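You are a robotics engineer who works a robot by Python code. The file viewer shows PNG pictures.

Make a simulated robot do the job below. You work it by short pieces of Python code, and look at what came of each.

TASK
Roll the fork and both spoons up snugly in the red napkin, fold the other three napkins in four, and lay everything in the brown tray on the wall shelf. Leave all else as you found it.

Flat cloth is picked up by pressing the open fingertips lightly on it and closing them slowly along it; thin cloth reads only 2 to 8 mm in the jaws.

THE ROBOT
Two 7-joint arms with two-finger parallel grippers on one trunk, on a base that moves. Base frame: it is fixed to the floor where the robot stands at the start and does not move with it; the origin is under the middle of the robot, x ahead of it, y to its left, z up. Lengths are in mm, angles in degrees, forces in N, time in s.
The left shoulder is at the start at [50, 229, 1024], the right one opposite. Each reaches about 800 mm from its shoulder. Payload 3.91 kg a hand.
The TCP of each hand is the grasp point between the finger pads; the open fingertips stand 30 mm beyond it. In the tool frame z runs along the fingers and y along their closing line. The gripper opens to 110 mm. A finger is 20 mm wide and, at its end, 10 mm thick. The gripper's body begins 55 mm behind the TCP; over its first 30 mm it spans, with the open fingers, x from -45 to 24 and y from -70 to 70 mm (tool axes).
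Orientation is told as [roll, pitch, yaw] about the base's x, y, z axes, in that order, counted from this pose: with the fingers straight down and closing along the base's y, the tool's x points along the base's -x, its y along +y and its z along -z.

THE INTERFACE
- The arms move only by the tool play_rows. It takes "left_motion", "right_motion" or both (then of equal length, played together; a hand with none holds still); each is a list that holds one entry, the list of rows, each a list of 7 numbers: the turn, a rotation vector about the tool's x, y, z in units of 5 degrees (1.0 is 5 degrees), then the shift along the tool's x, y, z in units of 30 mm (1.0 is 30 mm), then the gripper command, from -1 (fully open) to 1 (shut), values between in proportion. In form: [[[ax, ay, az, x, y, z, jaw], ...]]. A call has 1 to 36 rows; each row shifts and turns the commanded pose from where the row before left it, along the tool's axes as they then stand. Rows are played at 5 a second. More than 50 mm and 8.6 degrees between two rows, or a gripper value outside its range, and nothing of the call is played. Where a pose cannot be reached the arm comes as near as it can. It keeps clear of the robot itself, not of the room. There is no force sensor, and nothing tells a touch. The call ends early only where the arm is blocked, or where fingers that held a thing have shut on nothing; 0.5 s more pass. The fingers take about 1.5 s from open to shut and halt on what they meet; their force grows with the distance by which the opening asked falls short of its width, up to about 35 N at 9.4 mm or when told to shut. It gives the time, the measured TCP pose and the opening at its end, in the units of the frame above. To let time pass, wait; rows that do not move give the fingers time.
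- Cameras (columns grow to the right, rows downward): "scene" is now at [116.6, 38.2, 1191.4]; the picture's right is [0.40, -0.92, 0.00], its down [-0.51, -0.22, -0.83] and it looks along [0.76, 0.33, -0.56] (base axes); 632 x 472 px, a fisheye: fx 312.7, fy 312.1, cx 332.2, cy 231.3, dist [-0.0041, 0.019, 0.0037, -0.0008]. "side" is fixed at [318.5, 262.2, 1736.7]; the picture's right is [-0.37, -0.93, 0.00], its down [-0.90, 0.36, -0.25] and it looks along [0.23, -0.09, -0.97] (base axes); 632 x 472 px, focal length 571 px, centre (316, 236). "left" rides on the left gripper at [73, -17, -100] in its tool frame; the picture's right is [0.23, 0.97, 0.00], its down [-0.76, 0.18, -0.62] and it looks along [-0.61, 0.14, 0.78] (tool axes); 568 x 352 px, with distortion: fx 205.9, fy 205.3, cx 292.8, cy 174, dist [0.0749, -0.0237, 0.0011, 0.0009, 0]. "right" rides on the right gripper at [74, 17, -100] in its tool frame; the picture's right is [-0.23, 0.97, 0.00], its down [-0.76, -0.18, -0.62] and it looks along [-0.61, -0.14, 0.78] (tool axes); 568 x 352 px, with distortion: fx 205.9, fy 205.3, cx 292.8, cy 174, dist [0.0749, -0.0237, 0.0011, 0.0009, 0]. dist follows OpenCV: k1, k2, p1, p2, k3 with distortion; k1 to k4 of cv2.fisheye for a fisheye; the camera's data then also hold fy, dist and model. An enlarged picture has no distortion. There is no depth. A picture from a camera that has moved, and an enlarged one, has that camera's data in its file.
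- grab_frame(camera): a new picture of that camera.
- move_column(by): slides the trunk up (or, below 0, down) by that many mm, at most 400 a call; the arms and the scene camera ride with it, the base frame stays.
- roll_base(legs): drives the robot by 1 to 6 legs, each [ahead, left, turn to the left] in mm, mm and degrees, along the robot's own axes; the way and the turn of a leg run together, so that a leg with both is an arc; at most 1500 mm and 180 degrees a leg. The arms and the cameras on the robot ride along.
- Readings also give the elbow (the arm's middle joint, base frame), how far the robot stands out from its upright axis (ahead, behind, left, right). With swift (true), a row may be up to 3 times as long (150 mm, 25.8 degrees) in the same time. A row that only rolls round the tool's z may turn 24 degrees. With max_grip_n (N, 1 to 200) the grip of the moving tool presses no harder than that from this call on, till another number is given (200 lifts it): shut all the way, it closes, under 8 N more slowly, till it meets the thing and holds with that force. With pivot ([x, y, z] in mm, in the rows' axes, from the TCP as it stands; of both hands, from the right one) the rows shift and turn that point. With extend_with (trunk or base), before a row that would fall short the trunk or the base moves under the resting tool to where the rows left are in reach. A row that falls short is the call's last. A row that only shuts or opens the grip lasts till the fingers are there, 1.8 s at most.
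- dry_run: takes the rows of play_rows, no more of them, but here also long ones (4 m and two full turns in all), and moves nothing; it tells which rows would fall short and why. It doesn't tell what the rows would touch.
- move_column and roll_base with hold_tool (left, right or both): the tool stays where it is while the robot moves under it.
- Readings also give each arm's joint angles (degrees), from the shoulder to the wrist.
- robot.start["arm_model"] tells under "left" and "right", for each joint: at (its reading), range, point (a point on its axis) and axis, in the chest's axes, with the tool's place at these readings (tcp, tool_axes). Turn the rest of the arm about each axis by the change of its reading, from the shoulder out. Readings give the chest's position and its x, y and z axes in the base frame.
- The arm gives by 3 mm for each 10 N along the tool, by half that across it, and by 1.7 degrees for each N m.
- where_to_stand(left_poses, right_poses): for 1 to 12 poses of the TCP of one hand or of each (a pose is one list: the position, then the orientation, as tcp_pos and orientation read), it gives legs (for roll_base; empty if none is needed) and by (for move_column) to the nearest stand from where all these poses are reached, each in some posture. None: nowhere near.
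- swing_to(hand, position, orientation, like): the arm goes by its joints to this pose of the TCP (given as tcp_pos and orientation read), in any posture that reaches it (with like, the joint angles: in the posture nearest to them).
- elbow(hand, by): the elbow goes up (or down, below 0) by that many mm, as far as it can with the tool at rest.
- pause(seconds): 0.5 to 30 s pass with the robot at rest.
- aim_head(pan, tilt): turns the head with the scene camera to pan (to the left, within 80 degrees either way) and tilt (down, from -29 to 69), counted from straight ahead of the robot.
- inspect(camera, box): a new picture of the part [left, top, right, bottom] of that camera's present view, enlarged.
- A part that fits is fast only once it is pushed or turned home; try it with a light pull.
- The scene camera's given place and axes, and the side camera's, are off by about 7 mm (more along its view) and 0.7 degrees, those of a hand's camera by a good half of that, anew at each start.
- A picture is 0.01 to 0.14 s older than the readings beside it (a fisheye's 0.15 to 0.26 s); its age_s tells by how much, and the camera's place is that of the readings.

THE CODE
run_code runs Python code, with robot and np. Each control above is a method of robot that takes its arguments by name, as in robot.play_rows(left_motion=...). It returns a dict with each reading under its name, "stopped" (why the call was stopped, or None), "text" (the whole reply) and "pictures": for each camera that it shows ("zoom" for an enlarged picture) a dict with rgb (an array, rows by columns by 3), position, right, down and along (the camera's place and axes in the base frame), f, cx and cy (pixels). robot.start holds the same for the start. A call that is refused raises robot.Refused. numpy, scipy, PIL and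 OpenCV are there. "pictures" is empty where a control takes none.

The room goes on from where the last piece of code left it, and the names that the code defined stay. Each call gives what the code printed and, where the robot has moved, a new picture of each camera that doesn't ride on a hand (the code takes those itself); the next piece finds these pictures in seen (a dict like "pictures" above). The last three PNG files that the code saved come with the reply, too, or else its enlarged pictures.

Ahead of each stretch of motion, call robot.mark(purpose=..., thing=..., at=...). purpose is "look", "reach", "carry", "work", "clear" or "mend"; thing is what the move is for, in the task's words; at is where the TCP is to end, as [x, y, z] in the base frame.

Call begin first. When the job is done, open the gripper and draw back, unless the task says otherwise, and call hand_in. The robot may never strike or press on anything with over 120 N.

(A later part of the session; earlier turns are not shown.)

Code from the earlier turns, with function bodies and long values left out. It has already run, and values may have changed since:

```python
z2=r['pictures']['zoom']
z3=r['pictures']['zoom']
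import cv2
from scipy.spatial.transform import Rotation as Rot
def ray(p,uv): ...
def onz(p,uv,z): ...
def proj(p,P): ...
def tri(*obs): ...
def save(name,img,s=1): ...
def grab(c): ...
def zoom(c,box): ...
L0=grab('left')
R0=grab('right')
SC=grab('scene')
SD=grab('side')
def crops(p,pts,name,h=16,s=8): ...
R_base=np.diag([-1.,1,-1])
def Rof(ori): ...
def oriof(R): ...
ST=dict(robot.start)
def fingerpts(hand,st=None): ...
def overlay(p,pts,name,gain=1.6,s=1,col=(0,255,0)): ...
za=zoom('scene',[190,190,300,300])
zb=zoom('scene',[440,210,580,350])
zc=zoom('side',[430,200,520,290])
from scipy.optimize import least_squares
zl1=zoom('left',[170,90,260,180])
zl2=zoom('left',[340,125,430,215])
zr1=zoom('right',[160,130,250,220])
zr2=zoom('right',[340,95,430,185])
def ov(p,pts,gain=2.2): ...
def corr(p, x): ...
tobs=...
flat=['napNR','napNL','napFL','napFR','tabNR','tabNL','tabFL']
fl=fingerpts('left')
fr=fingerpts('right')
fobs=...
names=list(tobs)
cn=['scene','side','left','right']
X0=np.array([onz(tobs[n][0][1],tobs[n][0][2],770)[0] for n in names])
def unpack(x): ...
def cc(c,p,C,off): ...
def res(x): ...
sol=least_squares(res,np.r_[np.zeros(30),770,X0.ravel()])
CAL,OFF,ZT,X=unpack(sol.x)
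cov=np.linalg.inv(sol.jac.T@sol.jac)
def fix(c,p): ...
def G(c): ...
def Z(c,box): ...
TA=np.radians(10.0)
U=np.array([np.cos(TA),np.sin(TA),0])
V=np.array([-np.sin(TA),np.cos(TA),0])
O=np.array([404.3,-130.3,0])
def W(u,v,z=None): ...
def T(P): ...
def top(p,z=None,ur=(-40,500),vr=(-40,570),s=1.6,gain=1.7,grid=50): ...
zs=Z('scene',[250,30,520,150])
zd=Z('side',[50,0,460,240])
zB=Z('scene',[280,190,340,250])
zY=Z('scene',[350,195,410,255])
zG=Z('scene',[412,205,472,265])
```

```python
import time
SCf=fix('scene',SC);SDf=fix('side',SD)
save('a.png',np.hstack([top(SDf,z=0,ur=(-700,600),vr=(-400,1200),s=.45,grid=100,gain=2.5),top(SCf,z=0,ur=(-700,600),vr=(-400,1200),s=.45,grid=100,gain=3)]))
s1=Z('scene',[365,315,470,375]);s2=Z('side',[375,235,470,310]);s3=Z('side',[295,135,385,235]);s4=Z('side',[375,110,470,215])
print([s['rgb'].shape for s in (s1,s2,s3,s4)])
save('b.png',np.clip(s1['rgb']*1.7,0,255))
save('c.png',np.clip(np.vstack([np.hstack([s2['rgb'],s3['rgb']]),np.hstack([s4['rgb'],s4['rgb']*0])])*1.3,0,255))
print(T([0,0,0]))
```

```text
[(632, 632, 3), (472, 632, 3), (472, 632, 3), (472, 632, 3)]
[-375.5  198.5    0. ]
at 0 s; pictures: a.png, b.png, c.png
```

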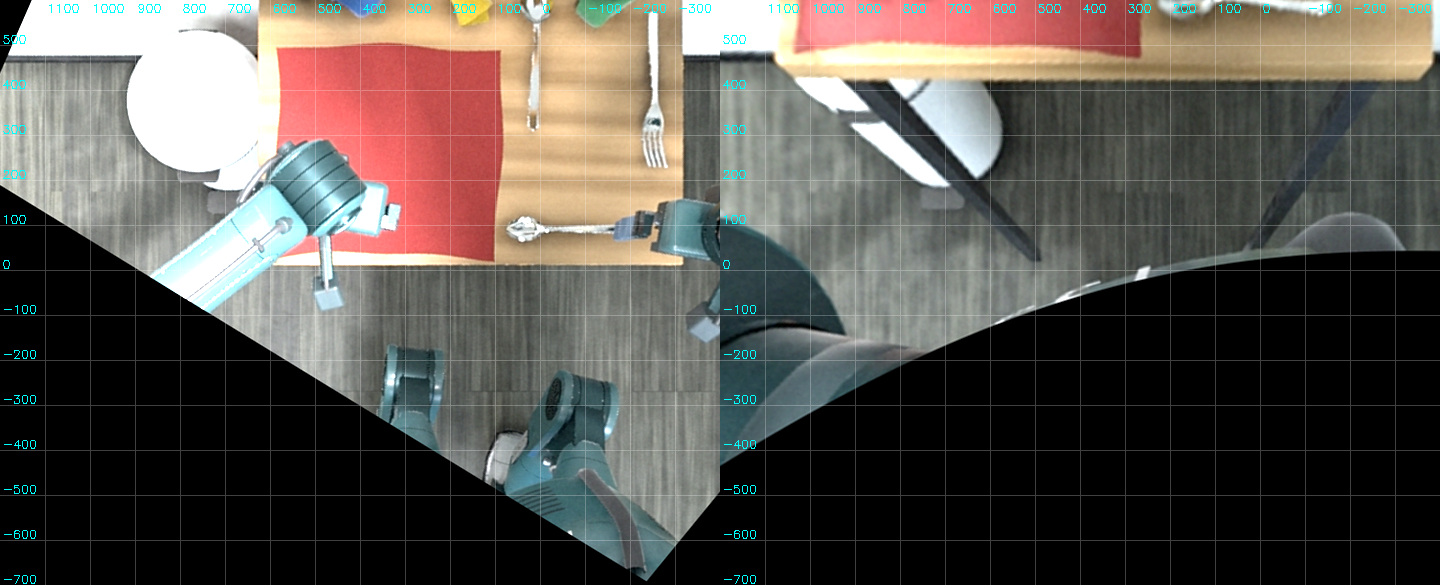

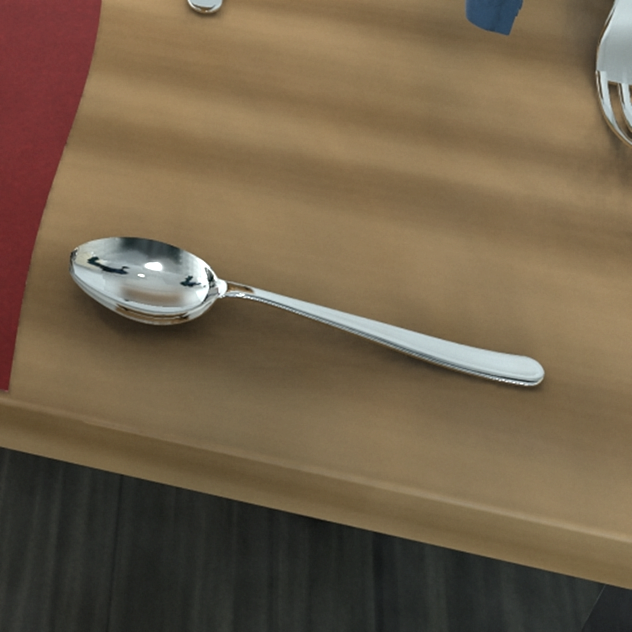

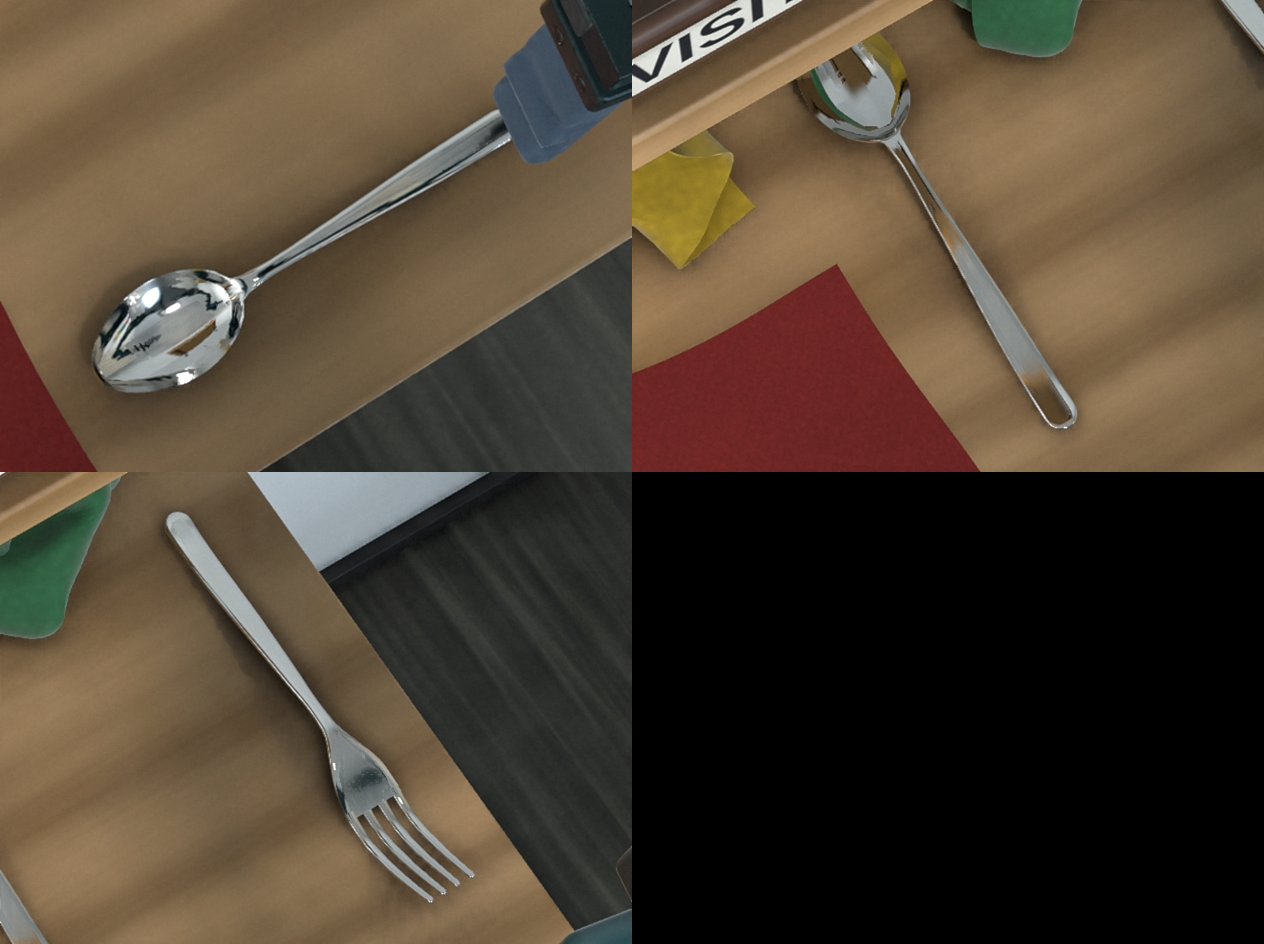

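```python
AM=robot.start['arm_model']
def fk(hand,q,chest=None):
    m=AM[hand];R=np.eye(3);t=np.zeros(3);pts=[];axs=[]
    for i in range(7):
        a=np.array(m['axis'][i]);a=a/np.linalg.norm(a);p=np.array(m['point'][i])
        pts.append(R@p+t);axs.append(R@a)
        Ri=Rot.from_rotvec(a*np.radians(q[i]-m['at'][i])).as_matrix()
        t=R@(p-Ri@p)+t;R=R@Ri
    P=R@np.array(m['tcp'])+t;Rt=R@np.array(m['tool_axes']).T
    cp,cR=chest or getchest()
    return cp+cR@P,cR@Rt,np.array(pts)@cR.T+cp,np.array(axs)@cR.T
def getchest(): return np.array(ST['chest position']),np.array(ST['chest axes']).T
def chest_at(u,v,hd,z): 
    return W(u,v,z),Rot.from_euler('z',hd,degrees=True).as_matrix()
def ik(hand,P,R,q0,chest=None,it=60,center=0.02):
    q=np.array(q0,float);rg=np.array(AM[hand]['range']);mid=rg.mean(1);half=(rg[:,1]-rg[:,0])/2
    for k in range(it):
        p,r,pts,ax=fk(hand,q,chest)
        e=np.r_[(P-p),200*Rot.from_matrix(R@r.T).as_rotvec()]
        J=np.vstack([np.cross(ax,p-pts).T,200*ax.T])
        x=(q-mid)/half;w=1/(1+30*np.clip(abs(x)-.75,0,1)**2*16)
        Jw=J*w;Ji=(Jw.T@np.linalg.inv(Jw@J.T+np.eye(6)*50))
        g=-x**5*center*5
        dq=Ji@e+(np.eye(7)-Ji@J)@g*(k<it-8)*(k<6)
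        s=max(1,np.abs(dq).max()/.3);q=np.clip(q+np.degrees(dq/s),rg[:,0]+1,rg[:,1]-1)
        if k>6 and np.linalg.norm(e)<.3:break
    p,r,pts,ax=fk(hand,q,chest)
    return q,np.linalg.norm(P-p),np.degrees(np.linalg.norm(Rot.from_matrix(R@r.T).as_rotvec())),pts
# orientation in table terms: yaw about z (0: closing along v, camera toward the robot), then lean: fingers point toward +u by fu, toward +v by fv
def RT(yaw=0,fu=0,fv=0):
    R=Rot.from_euler('z',10+yaw,degrees=True).as_matrix()@R_base
    return Rot.from_rotvec(-V*np.radians(fu)).as_matrix()@Rot.from_rotvec(U*np.radians(fv)).as_matrix()@R
print(RT(0,30)[:,2]@U,RT(0,0,30)[:,2]@V,RT(-90)[:,0]@V)
def slerp(R0,R1,s): return R0@Rot.from_rotvec(s*Rot.from_matrix(R0.T@R1).as_rotvec()).as_matrix()
def simpath(hand,poses,q0,chest=None,verbose=True):
    q=np.array(q0,float);p0,r0,_,_=fk(hand,q,chest)
    for P,R in poses:
        n=int(max(np.linalg.norm(P-p0)/40,np.degrees(np.linalg.norm(Rot.from_matrix(r0.T@R).as_rotvec()))/10))+1
        worst=0
        for s in np.arange(1,n+1)/n:
            q,ep,er,pts=ik(hand,p0+(P-p0)*s,slerp(r0,R,s),q,chest,it=25);worst=max(worst,ep+er)
        p0,r0=P,R
        if verbose:print(hand,np.round(T(P)),'q',np.round(q),'err',round(worst,1),'elb',np.round(T(pts[3])),'wr',np.round(T(pts[5])))
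    return q
for ch in [chest_at(-375,300,10,1024),chest_at(-375,330,10,1100),chest_at(-330,330,10,1100)]:
    print('---')
    def tp(u,v,z,R): return (W(u,v,z)-30*R[:,2],R)
    qL=simpath('left',[tp(20,430,765,RT(-90)),tp(100,430,765,RT(-90,50)),tp(160,430,775,RT(-90,-55)),tp(170,430,765,RT(-90,50)),tp(220,430,775,RT(-90,-55))],ST['left_joint angles'],ch)
    qR=simpath('right',[tp(20,310,765,RT(90)),tp(100,310,765,RT(90,50)),tp(160,310,775,RT(90,-55)),tp(170,310,765,RT(90,50)),tp(220,310,775,RT(90,-55))],ST['right_joint angles'],ch)
```

```text
0.4999999999999999 0.4999999999999999 0.9999999999999998
---
left [ 20. 430. 795.] q [-65. 146.  54. 115. 100. -62. -16.] err 14.1 elb [ -79.  689. 1126.] wr [ 23. 439. 992.]
left [ 77. 430. 784.] q [-65. 146.  43. 130.  25. -71.  37.] err 70.7 elb [ -79.  691. 1123.] wr [-54. 456. 937.]
left [185. 430. 792.] q [ -65.  146.   44.   39.  154. -112.  -69.] err 319.2 elb [ -79.  691. 1123.] wr [ 219.  728. 1125.]
left [147. 430. 784.] q [-65. 146.  44. 117.  29. -60.  30.] err 286.9 elb [ -79.  691. 1123.] wr [ 15. 466. 946.]
left [245. 430. 792.] q [ -65.  146.   42.   26.  156. -114.  -74.] err 390.9 elb [ -79.  691. 1122.] wr [ 205.  782. 1161.]
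right [ 20. 310. 795.] q [  92.   14.  -99.  101.  -90.   81. -171.] err 13.3 elb [ -19.   16. 1032.] wr [ 18. 310. 985.]
right [ 77. 310. 784.] q [ 104.    2. -126.  113. -139.   77. -141.] err 7.2 elb [ -21.   75. 1088.] wr [-69. 310. 906.]
right [185. 310. 792.] q [  75.   -6.  -61.   23.  -83.  114. -171.] err 117.9 elb [-26. 118. 954.] wr [252. 230. 929.]
right [147. 310. 784.] q [ 105.    2. -128.  100. -137.   66. -149.] err 114.5 elb [ -22.   73. 1091.] wr [  1. 310. 906.]
right [245. 310. 792.] q [  81.  -10.  -59.    7.  -87.  114. -171.] err 170.7 elb [-25. 143. 985.] wr [265. 208. 945.]
---
left [ 20. 430. 795.] q [-65. 146.  48. 112.  93. -51.  -9.] err 104.6 elb [ -79.  720. 1200.] wr [  39.  492. 1044.]
left [ 77. 430. 784.] q [-65. 146.  39. 126.  17. -76.  49.] err 198.9 elb [ -79.  722. 1197.] wr [-35. 500. 999.]
left [185. 430. 792.] q [ -65.  146.   41.   42.  157. -103.  -70.] err 372.3 elb [ -79.  722. 1198.] wr [ 220.  751. 1182.]
left [147. 430. 784.] q [-65. 146.  40. 114.  20. -64.  43.] err 341.9 elb [ -79.  722. 1198.] wr [  28.  514. 1008.]
left [245. 430. 792.] q [ -65.  146.   40.   31.  159. -107.  -74.] err 436.6 elb [ -79.  722. 1198.] wr [ 211.  798. 1217.]
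right [ 20. 310. 795.] q [  96.   14. -118.  101.  -90.   63. -171.] err 13.6 elb [ -20.   45. 1122.] wr [ 17. 310. 985.]
right [ 77. 310. 784.] q [  93.    5. -132.  110. -151.   77. -138.] err 3.3 elb [ -15.   89. 1104.] wr [-69. 310. 906.]
right [185. 310. 792.] q [  70.   -4.  -64.   21.  -88.  114. -171.] err 140.8 elb [ -32.  140. 1004.] wr [245. 241. 946.]
right [147. 310. 784.] q [  93.    6. -131.   97. -149.   66. -146.] err 128.9 elb [ -15.   84. 1104.] wr [  1. 310. 906.]
right [245. 310. 792.] q [  75.   -8.  -62.    7.  -89.  112. -171.] err 188.8 elb [ -28.  161. 1031.] wr [259. 217. 963.]
---
left [ 20. 430. 795.] q [-65. 146.  48. 121.  87. -51.   1.] err 92.1 elb [ -34.  720. 1200.] wr [  41.  480. 1035.]
left [ 77. 430. 784.] q [-65. 146.  38. 134.  16. -85.  53.] err 206.6 elb [ -34.  722. 1197.] wr [-31. 497. 998.]
left [185. 430. 792.] q [-65. 146.  42.  51. 156. -99. -67.] err 325.9 elb [ -34.  721. 1198.] wr [ 263.  712. 1154.]
left [147. 430. 784.] q [-65. 146.  39. 122.  18. -71.  47.] err 295.7 elb [ -34.  722. 1198.] wr [  33.  504. 1001.]
left [245. 430. 792.] q [ -65.  146.   41.   39.  158. -104.  -71.] err 388.3 elb [ -34.  722. 1198.] wr [ 264.  763. 1191.]
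right [ 20. 310. 795.] q [ 101.   11. -124.  110.  -90.   57. -171.] err 3.6 elb [  24.   58. 1148.] wr [ 19. 310. 985.]
right [ 77. 310. 784.] q [  93.    2. -133.  117. -151.   84. -132.] err 0.0 elb [  31.  104. 1101.] wr [-69. 310. 906.]
right [185. 310. 792.] q [  71.  -10.  -68.   11.  -87.  114. -171.] err 107.2 elb [   8.  173. 1008.] wr [284. 261. 928.]
right [147. 310. 784.] q [  93.    6. -132.  106. -151.   73. -141.] err 97.5 elb [  30.   85. 1103.] wr [  1. 310. 906.]
right [245. 310. 792.] q [  70.   -2.  -62.   25.  -88.  114. -171.] err 152.5 elb [  13.  129. 1002.] wr [291. 233. 953.]
at 0 s; pictures: none, as the robot has not moved
```

```python
def rod(a,th):
    K=np.array([[0,-a[2],a[1]],[a[2],0,-a[0]],[-a[1],a[0],0]])
    return np.eye(3)+np.sin(th)[:,None,None]*K+(1-np.cos(th))[:,None,None]*(K@K)
def fkN(hand,Q,chest):
    m=AM[hand];N=len(Q);R=np.tile(np.eye(3),(N,1,1));t=np.zeros((N,3));pts=[];axs=[]
    for i in range(7):
        a=np.array(m['axis'][i]);a=a/np.linalg.norm(a);p=np.array(m['point'][i])
        pts.append(R@p+t);axs.append(R@a)
        Ri=rod(a,np.radians(Q[:,i]-m['at'][i]))
        t=np.einsum('nij,nj->ni',R,p-Ri@p)+t;R=R@Ri
    P=R@np.array(m['tcp'])+t;Rt=R@np.array(m['tool_axes']).T
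    cp,cR=chest
    return cp+P@cR.T,cR@Rt,np.stack(pts,1)@cR.T+cp,np.stack(axs,1)@cR.T
def ikN(hand,P,R,Q,chest,it=40,cen=0.0):
    Q=Q.copy();rg=np.array(AM[hand]['range']);mid=rg.mean(1);half=(rg[:,1]-rg[:,0])/2
    for k in range(it):
        p,r,pts,ax=fkN(hand,Q,chest)
        e=np.hstack([P-p,200*Rot.from_matrix(R@r.transpose(0,2,1)).as_rotvec()])
        J=np.concatenate([np.cross(ax,p[:,None]-pts),200*ax],2).transpose(0,2,1)
        x=(Q-mid)/half;marg=half-abs(Q-mid)
        w=np.clip(marg/15,.03,1)
        Jw=J*w[:,None];Ji=Jw.transpose(0,2,1)@np.linalg.inv(Jw@J.transpose(0,2,1)+np.eye(6)*30)
        dq=np.einsum('nij,nj->ni',Ji,e)
        if cen and k<it-5:
            g=-np.sign(x)*np.exp(-marg/12)*cen
            Jp=J.transpose(0,2,1)@np.linalg.inv(J@J.transpose(0,2,1)+np.eye(6)*30)
            dq+=np.einsum('nij,nj->ni',np.eye(7)-Jp@J,g)
        s=np.maximum(1,np.abs(dq).max(1)/.4)[:,None];Q=np.clip(Q+np.degrees(dq/s),rg[:,0]+1,rg[:,1]-1)
    p,r,pts,ax=fkN(hand,Q,chest)
    err=np.linalg.norm(P-p,axis=1)+200*np.linalg.norm(Rot.from_matrix(R@r.transpose(0,2,1)).as_rotvec(),axis=1)
    return Q,err,(half-abs(Q-mid)).min(1),pts
rng=np.random.default_rng(0)
def best(hand,P,R,chest=None,n=80,sign=None,show=False):
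    chest=chest or getchest()
    rg=np.array(AM[hand]['range']);Q=rg[:,0]+(rg[:,1]-rg[:,0])*rng.uniform(.05,.95,(n,7))
    Q[:,0]=rng.uniform(0,130,n);Q[:,1]=rng.uniform(0,80,n)
    Q,err,mg,pts=ikN(hand,P,R,Q,chest,it=50,cen=.3)
    ok=(err<2)
    if sign: ok&=Q[:,5]*sign>0
    if not ok.any(): return None,-1
    i=np.argmax(np.where(ok,mg,-9))
    if show: print(hand,np.round(Q[i]),'margin',round(mg[i]),'elbow',np.round(T(pts[i,3])))
    return Q[i],mg[i]
def tp(u,v,z,R): return (W(u,v,z)-30*R[:,2],R)
t0=time.time()
for zc_ in(1024,1130,1240):
  for d in(330,400,470):
    ch=chest_at(120-d,370,10,zc_)
    print(zc_,d,[[round(best('left',*tp(120,430,770,RT(-90,f)),ch,n=40,sign=s)[1]) for f in(-55,-40,-25,0,50,75)] for s in(1,-1)])
print(time.time()-t0)
```

```text
1024 330 [[19, 26, 18, 2, 1, 9], [14, 24, 36, 22, 1, 9]]
1024 400 [[6, 21, 25, 7, 9, 14], [4, 18, 30, 35, 9, 14]]
1024 470 [[-1, 8, 25, 14, 18, 22], [-1, 7, 23, 37, 20, 22]]
1130 330 [[20, 27, 16, 6, 15, 5], [17, 29, 37, 28, 15, 27]]
1130 400 [[4, 24, 27, 11, 18, 17], [3, 22, 35, 37, 22, 32]]
1130 470 [[-1, -1, 30, 20, 12, 22], [-1, -1, 27, 41, 32, 39]]
1240 330 [[16, 33, 21, 14, 28, 16], [15, 32, 40, 41, 35, 44]]
1240 400 [[-1, 20, 33, 20, 25, 17], [-1, 21, 34, 43, 41, 44]]
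1240 470 [[-1, -1, 19, 28, 18, 20], [-1, -1, 19, 39, 46, 42]]
5.969160318374634
at 0 s; pictures: none, as the robot has not moved
```

```python
print('cabinet foot',T(onz(SCf,[(168,322),(140,360)],0)))
ch=chest_at(-290,300,10,1130)
qR0=np.array(ST['right_joint angles']);qL0=np.array(ST['left_joint angles'])
def swingsim(hand,q0,q1,ch):
    for s in np.linspace(0,1,9):
        p,r,pts,_=fk(hand,q0+(q1-q0)*s,ch)
        print('  tip',np.round(T(p+30*r[:,2])),'wr',np.round(T(pts[5])),'elb',np.round(T(pts[3])),'cam',np.round(T(p+r@[85,0,-100])))
for nm,a in [('spoon',(255,184,762,RT(0,10))),('spoon hi',(230,184,830,RT(0,10))),('place',(110,375,765,RT(90))),('fork',(225,34,762,RT(0))),('fork180',(225,34,762,RT(180))),('place-90',(110,375,765,RT(-90))),('small',(45,150,762,RT(90))),('near',(20,280,762,RT(90))),('far',(260,280,762,RT(90)))]:
    print(nm,end=' ');best('right',*tp(*a),ch,sign=-1,show=True);print('       ',end='');best('right',*tp(*a),ch,sign=1,show=True)
for nm,a in [('near',(20,460,762,RT(-90))),('far',(260,460,762,RT(-90)))]:
    print(nm,end=' ');best('left',*tp(*a),ch,sign=-1,show=True)
q1,_=best('right',*tp(200,184,850,RT(0,10)),ch,sign=-1,show=True);swingsim('right',qR0,q1,ch)
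q2,_=best('left',*tp(20,470,850,RT(-90)),ch,sign=-1,show=True);swingsim('left',qL0,q2,ch)
```

```text
cabinet foot [[ 417.5 1278.3    0. ]
 [ 154.8 1281.8    0. ]]
spoon right [  78.   25. -100.   80.   73.  -68.   59.] margin 47 elbow [  42.  -44. 1068.]
       right [  78.   25.  -99.   80. -108.   69. -121.] margin 46 elbow [  41.  -44. 1065.]
spoon hi right [  92.   29. -108.   92.   82.  -68.   66.] margin 39 elbow [  41.  -61. 1135.]
       right [  91.   29. -107.   92.  -99.   69. -115.] margin 40 elbow [  41.  -62. 1131.]
place right [ 68.   2. -90.  82.  68. -86.  -9.] margin 25 elbow [  47.   82. 1011.]
       right [  53.   -1.  -72.   82. -130.  100.  163.] margin 9 elbow [ 10.  94. 947.]
fork right [  81.   43. -104.   81.   86.  -69.   39.] margin 43 elbow [  -5. -128. 1088.]
       right [  84.   43. -108.   81.  -91.   67. -141.] margin 31 elbow [  -2. -126. 1099.]
fork180 right [  84.   43. -108.   81.   89.  -67. -141.] margin 31 elbow [  -2. -126. 1098.]
       right [ 78.  44. -99.  81. -96.  72.  39.] margin 43 elbow [  -8. -129. 1079.]
place-90 right [  48.   -2.  -67.   82.   44. -103.  160.] margin 12 elbow [ -4. 102. 930.]
       right [  70.    2.  -93.   82. -109.   84.   -8.] margin 25 elbow [  52.   83. 1024.]
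small right [ 54.  45. -80. 122.  60. -89. -15.] margin 22 elbow [ -51. -135.  995.]
       right [  40.   42.  -64.  122. -126.   99.  159.] margin 13 elbow [ -78. -122.  949.]
near right [ 68.  20. -98. 114.  65. -85.   6.] margin 30 elbow [  35.  -18. 1017.]
       right [  93.   11. -123.  114. -101.   60. -165.] margin 7 elbow [  67.   27. 1137.]
far right [ 73.   5. -90.  54.  77. -80. -40.] margin 28 elbow [  58.   66. 1041.]
       right [ 76.   5. -96.  54. -97.  77. 141.] margin 28 elbow [  61.   66. 1054.]
near left [  80.   46. -112.  127.   66.  -72.   -4.] margin 17 elbow [ -17.  741. 1083.]
far left [  82.   25. -105.   69.   90.  -70.  -45.] margin 42 elbow [  45.  644. 1084.]
right [  92.   32. -104.  100.   80.  -73.   70.] margin 42 elbow [  32.  -79. 1134.]
  tip [ 121.  240. 1023.] wr [ 122.  240. 1243.] elb [  40.  -45. 1197.] cam [  36.  240. 1153.]
  tip [  72.  322. 1029.] wr [ 131.  235. 1222.] elb [  40.  -50. 1189.] cam [  34.  299. 1178.]
  tip [  56.  390. 1076.] wr [ 139.  229. 1201.] elb [  40.  -54. 1181.] cam [  78.  336. 1220.]
  tip [  95.  431. 1128.] wr [ 146.  223. 1179.] elb [  39.  -58. 1173.] cam [ 162.  335. 1230.]
  tip [ 175.  435. 1146.] wr [ 152.  216. 1157.] elb [  38.  -62. 1165.] cam [ 241.  299. 1182.]
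  tip [ 260.  401. 1107.] wr [ 156.  209. 1135.] elb [  37.  -66. 1157.] cam [ 266.  246. 1093.]
  tip [ 305.  338. 1019.] wr [ 159.  201. 1112.] elb [  36.  -71. 1149.] cam [ 228.  203. 1009.]
  tip [283. 260. 919.] wr [ 161.  193. 1089.] elb [  34.  -75. 1142.] cam [157. 183. 966.]
  tip [200. 184. 850.] wr [ 162.  184. 1067.] elb [  32.  -79. 1134.] cam [ 94. 184. 963.]
left [  96.   51. -111.  134.   82.  -76.   -6.] margin 10 elbow [ -29.  757. 1146.]
  tip [  93.  609. 1007.] wr [  93.  609. 1227.] elb [-144.  789. 1269.] cam [   8.  608. 1137.]
  tip [ 73. 661. 989.] wr [  67.  668. 1209.] elb [-193.  814. 1244.] cam [ -15.  661. 1117.]
  tip [ 54. 675. 956.] wr [  46.  699. 1174.] elb [-223.  831. 1201.] cam [ -36.  689. 1082.]
  tip [ 44. 653. 919.] wr [  38.  699. 1134.] elb [-227.  839. 1152.] cam [ -44.  689. 1042.]
  tip [ 43. 604. 890.] wr [  42.  669. 1100.] elb [-207.  837. 1109.] cam [ -39.  668. 1006.]
  tip [ 41. 545. 873.] wr [  48.  617. 1081.] elb [-167.  827. 1082.] cam [-25. 634. 982.]
  tip [ 34. 494. 864.] wr [  48.  558. 1074.] elb [-117.  810. 1078.] cam [ -9. 597. 971.]
  tip [ 24. 465. 857.] wr [  37.  505. 1073.] elb [ -67.  786. 1100.] cam [  5. 569. 971.]
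  tip [ 20. 470. 850.] wr [  20.  470. 1070.] elb [ -29.  757. 1146.] cam [ 20. 555. 980.]
at 0 s; pictures: none, as the robot has not moved
```

```python
from scipy.interpolate import CubicHermiteSpline, PchipInterpolator
CMD={};LOG=[]
def upd(r,sync=()):
    global LAST
    LAST=r
    for k,v in r.items():
        if k not in('pictures','text'): ST[k]=v
    for h in sync: CMD[h]=[np.array(ST[h+'_tcp_pos'],float),Rof(ST[h+'_orientation']),CMD[h][2] if h in CMD else 110.]
    return r
def meas(h): return np.array(ST[h+'_tcp_pos'],float),Rof(ST[h+'_orientation'])
def tip(h):
    p,R=meas(h);return T(p+30*R[:,2])
def rep(hs=('left','right')):
    for h in hs:
        p,R=meas(h);c=CMD[h]
        print(h,'tip',tip(h),'meas-cmd',T(p)-T(c[0]),'dR',round(np.degrees(np.linalg.norm(Rot.from_matrix(c[1].T@R).as_rotvec())),1),'w',ST[h+'_gripper_width'],'q',np.round(ST[h+'_joint angles']),'elb',np.round(T(ST[h+'_elbow'])))
    print('t',ST['t'],'stopped',ST['stopped'],'chest',T(ST['chest position']))
def wp(u,v,z,R=None,w=None,n=None,stop=False): return dict(t=np.array([u,v,z],float),R=R,w=w,n=n,stop=stop)
def plan(moves,speed=36,turn=6.5,start=None):
    # moves: {hand:[wp,...]}; waypoints give the fingertip centre in table coordinates
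    K=len(next(iter(moves.values())));D={};ns=np.ones(K)
    for h,ws in moves.items():
        P,R,w=(start or CMD)[h];ts=[T(P+30*R[:,2])];Rs=[R];wv=[w]
        for i,a in enumerate(ws):
            ts.append(a['t']);Rs.append(Rs[-1] if a['R'] is None else a['R']);wv.append(wv[-1] if a['w'] is None else a['w'])
            rv=np.degrees(Rot.from_matrix(Rs[-2].T@Rs[-1]).as_rotvec())
            pure=np.linalg.norm(rv[:2])<.01 and np.linalg.norm(ts[-1]-ts[-2])<.01
            need=max(np.linalg.norm(ts[-1]-ts[-2])/speed,np.linalg.norm(rv)/turn)
            ns[i]=max(ns[i],a['n'] or 0,np.ceil(need) if not a['n'] else 0)
        D[h]=(np.array(ts),Rs,np.array(wv,float),[a['stop'] for a in ws])
    for attempt in range(40):
        tk=np.r_[0,np.cumsum(ns)];tt=np.arange(1,tk[-1]+1);out={};bad=set()
        for h,(ts,Rs,wv,stops) in D.items():
            ang=np.r_[0,np.cumsum([np.linalg.norm(Rot.from_matrix(Rs[i].T@Rs[i+1]).as_rotvec())+1e-6 for i in range(K)])]
            Y=np.c_[ts,ang];d=PchipInterpolator(tk,Y).derivative()(tk);sl=np.diff(Y,axis=0)/np.diff(tk)[:,None]
            d[0]=.6*sl[0];d[-1]=.3*sl[-1]
            for i,s in enumerate(stops):
                if s:d[i+1]=0
            Yt=CubicHermiteSpline(tk,Y,d)(tt);poses=[];P0,R0,_=(start or CMD)[h];rows=[]
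            for t,y in zip(tt,Yt):
                i=int(np.searchsorted(tk,t)-1);R=slerp(Rs[i],Rs[i+1],np.clip((y[3]-ang[i])/(ang[i+1]-ang[i]),0,1))
                P=W(*y[:3])-30*R[:,2];w=float(np.interp(t,tk,wv))
                rv=np.degrees(Rot.from_matrix(R0.T@R).as_rotvec());sh=R0.T@(P-P0)
                if np.linalg.norm(rv)>8.4 or np.linalg.norm(sh)>49: bad.add(i)
                rows.append([*(rv/5).tolist(),*(sh/30).tolist(),float(np.clip(1-w/55,-1,1))]);poses.append([P,R,w]);P0,R0=P,R
            out[h]=(rows,poses)
        if not bad: return out
        for i in bad: ns[i]+=1
    raise Exception('plan')
def dry(moves,**k):
    pl=plan(moves,**k);n=len(next(iter(pl.values()))[0])
    if n>36:
        st=int(np.ceil(n/36));kw={}
        for h,(rows,poses) in pl.items():
            P0,R0,_=CMD[h];rr=[]
            for P,R,w in poses[::-1][::st][::-1]:
                rr.append([*(np.degrees(Rot.from_matrix(R0.T@R).as_rotvec())/5).tolist(),*(R0.T@(P-P0)/30).tolist(),float(1-w/55)]);P0,R0=P,R
            kw[h+'_motion']=[rr]
    else: kw={h+'_motion':[pl[h][0]] for h in pl}
    r=robot.dry_run(**kw);print(n,'rows;',r['text']);return r
def go(moves,grip=None,quiet=False,**k):
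    pl=plan(moves,**k);n=len(next(iter(pl.values()))[0]);nc=int(np.ceil(n/36));m=int(np.ceil(n/nc))
    for a in range(0,n,m):
        kw={h+'_motion':[pl[h][0][a:a+m]] for h in pl}
        if grip:kw['max_grip_n']=grip
        r=upd(robot.play_rows(**kw))
        for h in pl: CMD[h]=list(pl[h][1][min(a+m,n)-1])
        if r['stopped']:
            print('STOPPED',r['text']);rep(pl)
            for h in pl: CMD[h][:2]=meas(h)
            raise Exception('stopped')
    if not quiet:rep(pl)
    return r
def mark(purpose,thing,u,v,z): robot.mark(purpose=purpose,thing=thing,at=[round(float(a),1) for a in W(u,v,z+30)])
tgt=W(-290,300,0);x0,y0,h0=ST['robot x, y, heading']
d=Rot.from_euler('z',-h0,degrees=True).apply(tgt-[x0,y0,0]);print(d)
a=np.radians(10-h0)/2;dd=Rot.from_euler('z',-a).apply(d)*a/np.sin(a);print(dd)
robot.mark(purpose='reach',thing='the cutlery and the red napkin',at=[round(float(a),1) for a in W(121,240,1067)])
r=upd(robot.roll_base(legs=[[float(dd[0]),float(dd[1]),float(10-h0)]]));print(r['text'])
r=upd(robot.move_column(by=120))
r=upd(robot.aim_head(pan=0,tilt=48),sync=('left','right'));print(r['text'])
rep()
```

```text
[ 66.9 118.3   0. ]
[ 77.3 112.    0. ]
t: 1.9
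left_tcp_pos: [389.9, 489.9, 931.8]
left_orientation: [0.1, -0.2, 10.7]
left_gripper_width: 109.9
left_joint angles: [-29.1, 120.8, 35.1, 116.3, 114.8, -80.3, 41.3]
left_elbow: [124.0, 624.8, 1164.0]
right_tcp_pos: [482.5, 131.7, 947.6]
right_orientation: [-0.1, 0.1, 10.5]
right_gripper_width: 109.9
right_joint angles: [103.2, 25.7, -85.0, 102.0, -75.9, 97.9, -102.4]
right_elbow: [453.0, -164.0, 1092.0]
trunk travel left (down, up): [-244.0, 259.0]
robot x, y, heading: [67.5, 115.4, 10.2]
stands out: [460.0, 300.0, 560.0, 400.0]
chest position: [67.4, 117.9, 1024.2]
chest axes: [[0.9842, 0.1772, -0.0001], [-0.1772, 0.9842, -0.0002], [0.0, 0.0002, 1.0]]
head pan, tilt: [23.6, 34.0]
t: 5.2
left_tcp_pos: [389.9, 489.9, 1051.6]
left_orientation: [0.1, -0.2, 10.7]
left_gripper_width: 109.9
left_joint angles: [-29.1, 120.8, 35.2, 116.4, 114.8, -80.3, 41.4]
left_elbow: [125.0, 625.9, 1284.2]
right_tcp_pos: [482.5, 131.9, 1067.5]
right_orientation: [-0.1, 0.1, 10.5]
right_gripper_width: 109.9
right_joint angles: [103.2, 25.7, -85.1, 102.1, -75.9, 97.9, -102.4]
right_elbow: [453.0, -163.9, 1212.1]
trunk travel left (down, up): [-364.0, 139.0]
robot x, y, heading: [67.7, 115.8, 10.2]
stands out: [460.0, 300.0, 560.0, 400.0]
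chest position: [67.4, 118.2, 1144.5]
chest axes: [[0.9842, 0.1773, 0.0], [-0.1773, 0.9842, 0.0], [0.0, 0.0, 1.0]]
head pan, tilt: [0.1, 48.0]
left tip [  93.6  613.3 1021.6] meas-cmd [0. 0. 0.] dR 0.0 w 109.9 q [-29. 121.  35. 116. 115. -80.  41.] elb [-144.  793. 1284.]
right tip [ 122.5  244.6 1037.5] meas-cmd [0. 0. 0.] dR 0.0 w 109.9 q [ 103.   26.  -85.  102.  -76.   98. -102.] elb [  42.  -42. 1212.]
t 5.2 stopped None chest [-288.6  303.2 1144.5]
at 5 s; pictures: scene, side
```

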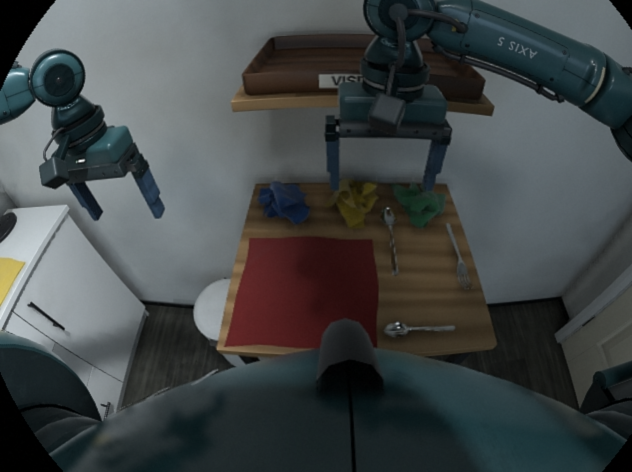

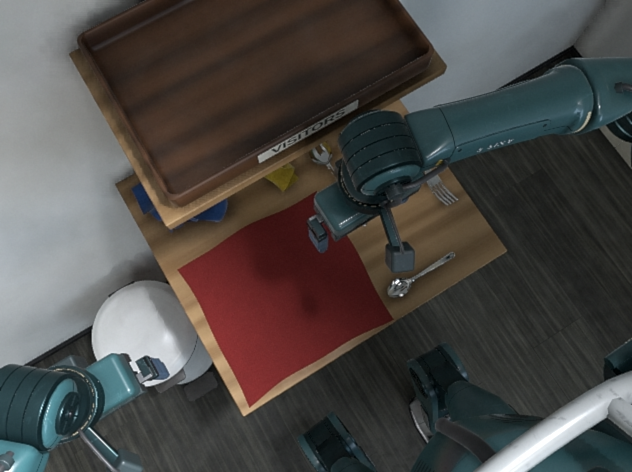

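```python
z5=zoom('scene',[205,130,505,400]);R1=grab('right');L1=grab('left')
pts=X[[names.index(n) for n in ['napNL','napFL','napFR','tabNR','tabFL','sp1end','sp2end','forkend']]]
uv5=proj(fix('scene',z5),pts);print(uv5);crops(z5,uv5,'a.png')
save('b.png',top(fix('scene',z5)))
overlay(fix('right',R1),X,'c.png',s=2,gain=1.3)
r=dry({'right':[wp(125,225,930,RT(-70),70),wp(190,190,840,RT(-150),45),wp(262,183,800,RT(-180,8),36)]})
```

```text
[[ 54.8 453.6]
 [112.9 247.1]
 [328.4 247.8]
 [588.3 461.2]
 [122.6 149.8]
 [369.7 311.9]
 [490.4 416.6]
 [468.6 220.1]]
29 rows; every row is in reach
at 5 s; pictures: scene, side, a.png, b.png, c.png
```

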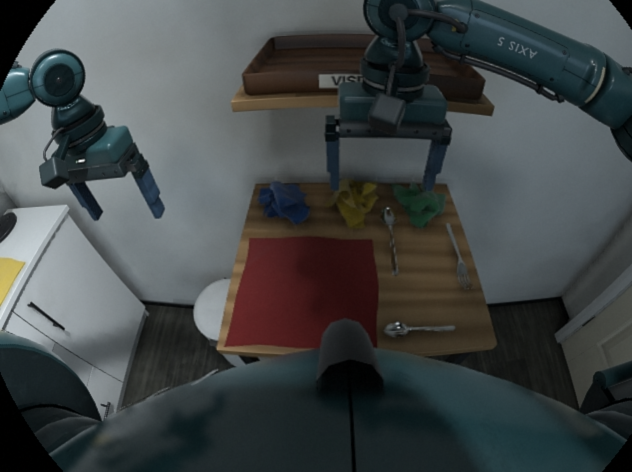

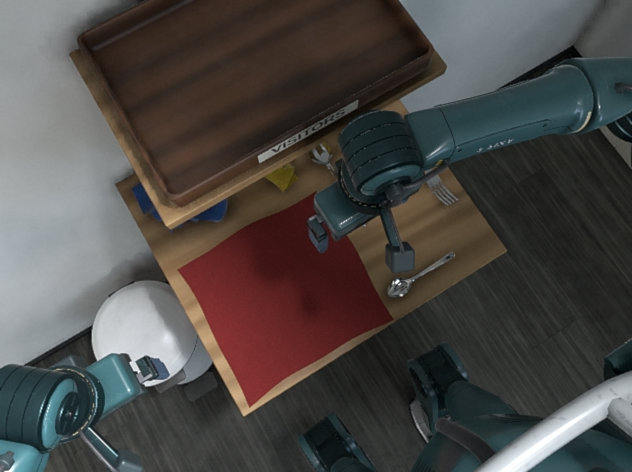

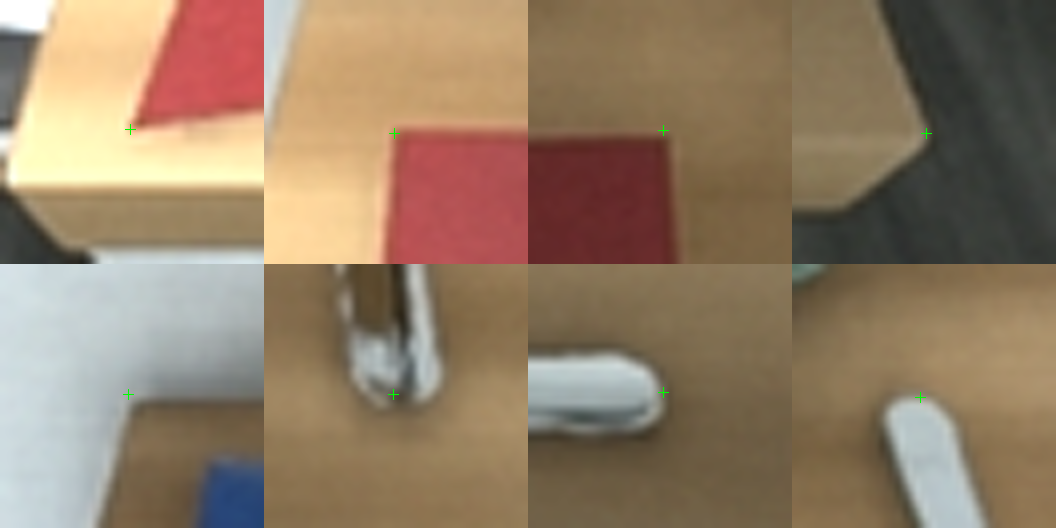

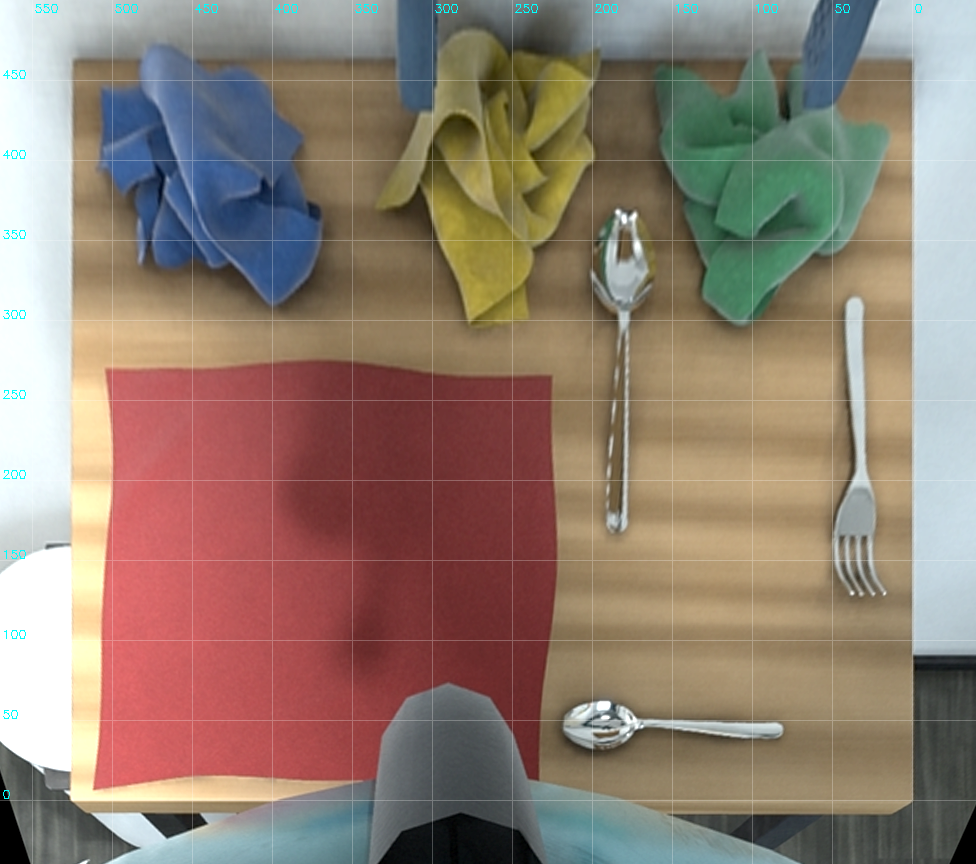

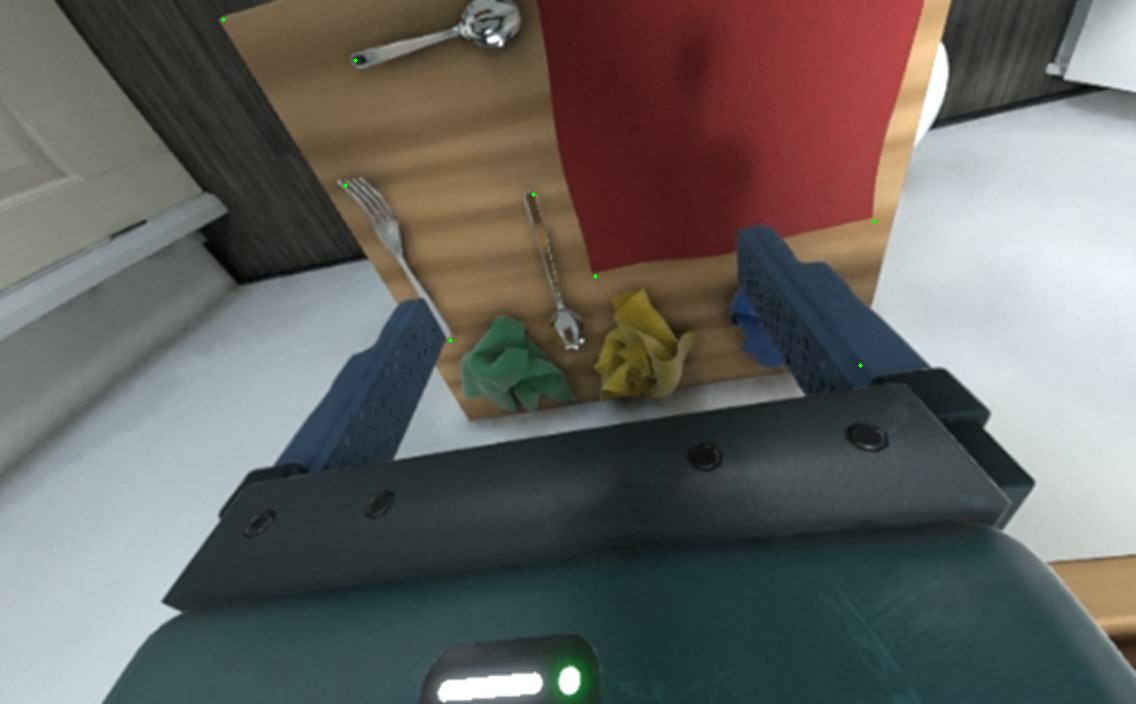

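```python
def boxd(p,lo,hi): return np.linalg.norm(np.maximum(np.maximum(np.array(lo)-p,p-np.array(hi)),0),axis=-1)
def clear(P,R,elb,sh=None):
    wr=P-190*R[:,2];s=np.linspace(0,1,20)[:,None]
    parts=[(elb+(wr-elb)*s,46),(wr[None],52),(wr+(P-85*R[:,2]-wr)*s,45),((P+R@[74,0,-100])[None],30),(P-70*R[:,2]+R[:,1]*(s*110-55),25)]
    return round(min(min(boxd(T(p),(214,76,1103),(470,452,1121)).min(),boxd(T(p),(222,91,1121),(458,436,1155)).min())-r for p,r in parts))
def chk(moves,**k):
    pl=plan(moves,**k);ch=getchest()
    for h,(rows,poses) in pl.items():
        Q=np.array([ST[h+'_joint angles']],float);cl=[];mg=[];er=[]
        for P,R,w in poses:
            Q,e,m,pts=ikN(h,P,R,Q,ch,it=7,cen=.05);cl.append(clear(P,R,pts[0,3]));mg.append(m[0]);er.append(e[0])
        print(h,'min shelf clearance',min(cl),'at row',int(np.argmin(cl)),'of',len(cl),'end',cl[-1],'margin',round(min(mg)),'err',round(max(er),1),'q',np.round(Q[0]),'elb',np.round(T(pts[0,3])))
    return dry(moves,**k)
def clnow():
    return {h:clear(*meas(h),np.array(ST[h+'_elbow'])) for h in('left','right')}
print(clnow())
mv={'right':[wp(125,225,920,RT(-75,4),70),wp(185,195,830,RT(-145,11),48),wp(255,183,795,RT(-180,15),36)]}
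chk(mv)
```

```text
{'left': 135, 'right': 52}
right min shelf clearance 38 at row 24 of 29 end 45 margin 18 err 0.0 q [  80.   29. -101.   87. -112.   67.   65.] elb [  39.  -57. 1093.]
29 rows; every row is in reach
at 5 s; pictures: scene, side
```

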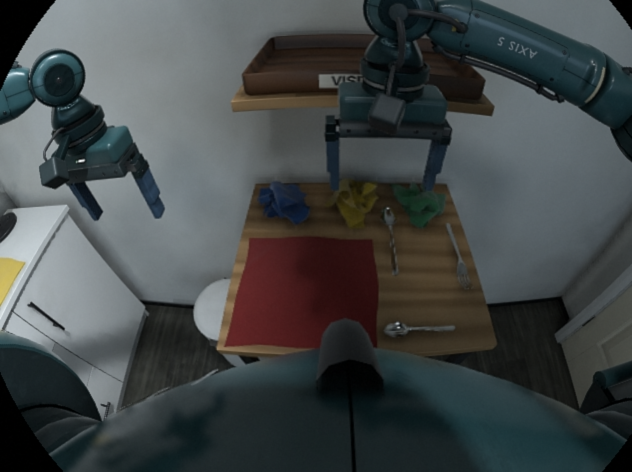

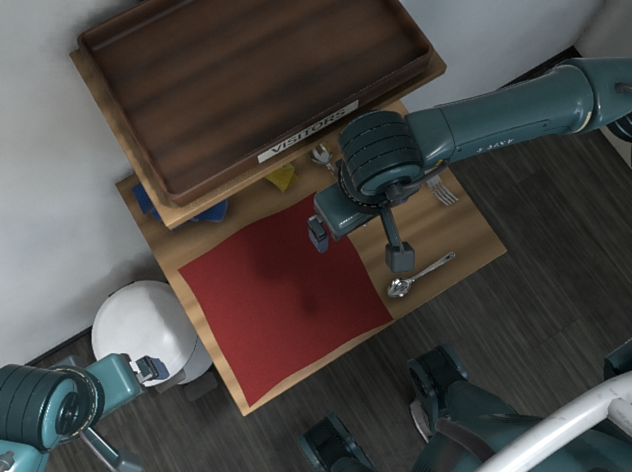

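```python
mark('reach','the big spoon',255,183,765)
mv={'right':[wp(125,225,920,RT(-75,4),70),wp(185,195,830,RT(-145,11),48),wp(255,183,790,RT(-180,15),36)]}
go(mv);print(clnow())
R2=G('right');overlay(R2,np.vstack([X,fingerpts('right'),W(255,183,770)]),'a.png',s=2,gain=1.3)
z=Z('scene',[330,180,450,300]);overlay(z,fingerpts('right'),'b.png')
```

```text
right tip [255.5 184.3 789.6] meas-cmd [ 0.5  1.3 -0.4] dR 0.3 w 37.7 q [  77.   29.  -97.   86. -115.   69.   64.] elb [  36.  -57. 1079.]
t 11.4 stopped None chest [-288.6  303.2 1144.3]
{'left': 135, 'right': 50}
at 11 s; pictures: scene, side, a.png, b.png
```

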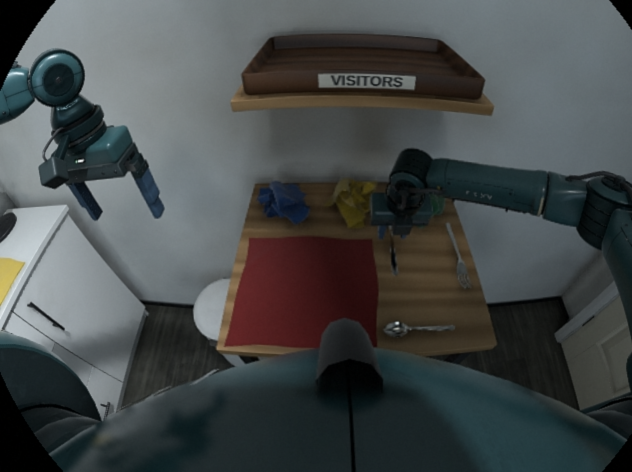

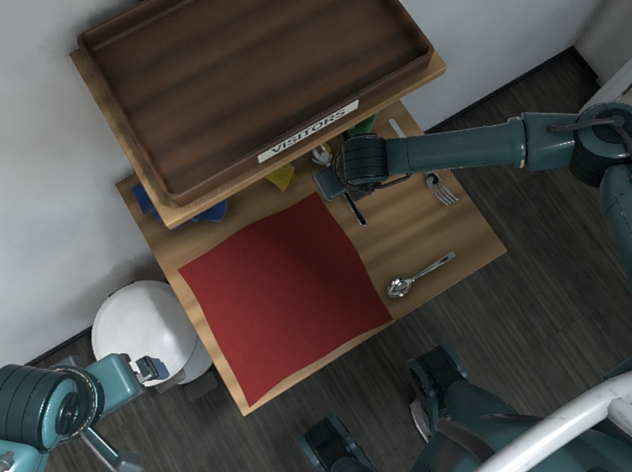

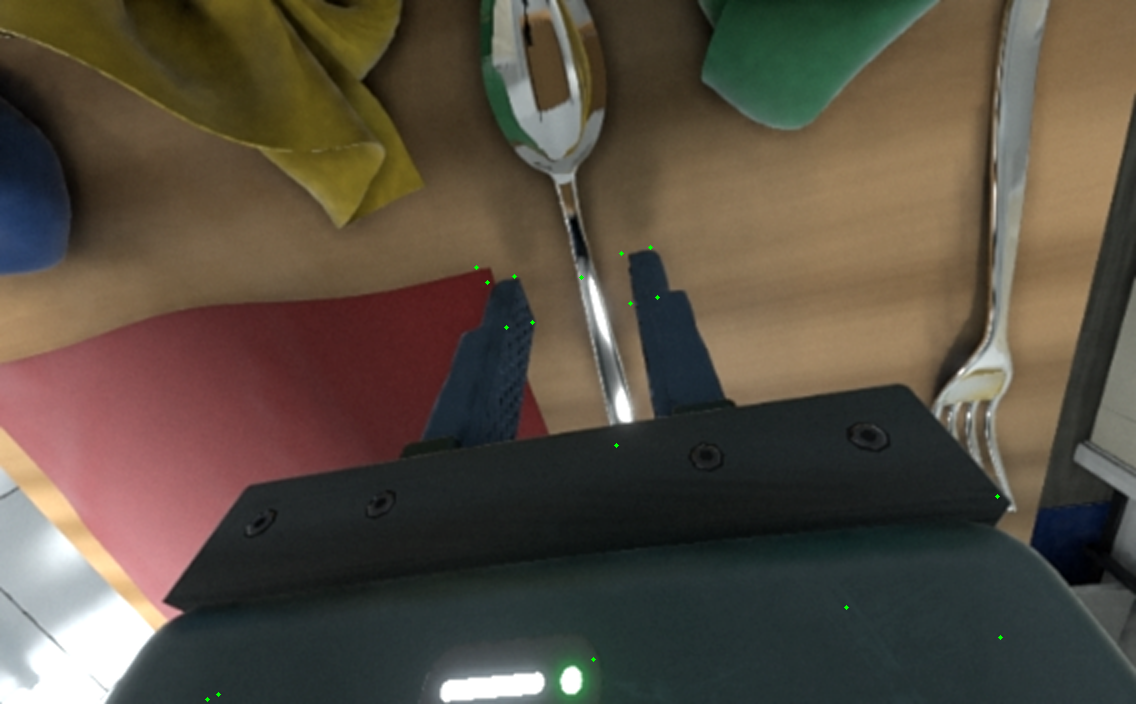

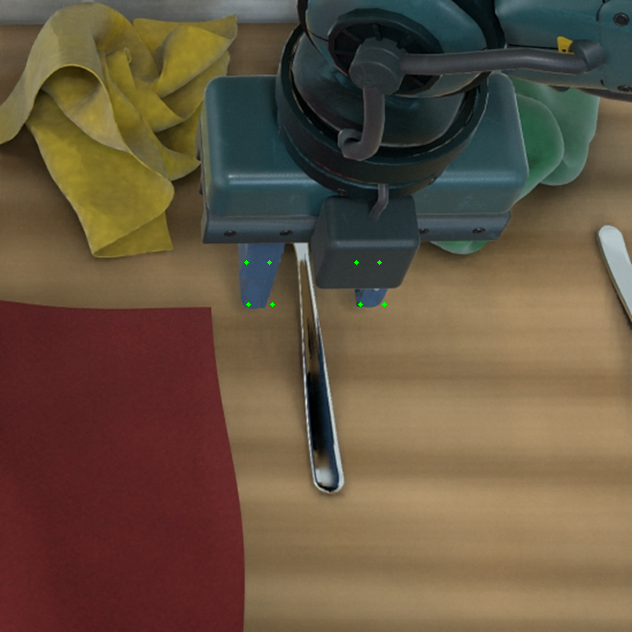

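```python
for h in('left','right'): pass
go({'right':[wp(258,181,766,RT(-181.5,15),30,n=3)]})
mark('reach','the big spoon',258,181,766)
go({'right':[wp(258,181,766,None,0,n=1)]},grip=15)
R3=G('right');save('a.png',np.clip(R3['rgb']*1.3,0,255),2)
```

```text
right tip [258.7 181.7 766.4] meas-cmd [0.7 0.6 0.4] dR 0.3 w 31.6 q [  75.   28.  -98.   84. -116.   66.   64.] elb [  35.  -54. 1067.]
t 12.4 stopped None chest [-288.6  303.1 1144.3]
right tip [258.  181.6 766.1] meas-cmd [0.  0.6 0.1] dR 0.2 w 6.7 q [  75.   28.  -98.   84. -116.   66.   65.] elb [  35.  -54. 1067.]
t 14.2 stopped None chest [-288.6  303.2 1144.3]
at 14 s; pictures: scene, side, a.png
```

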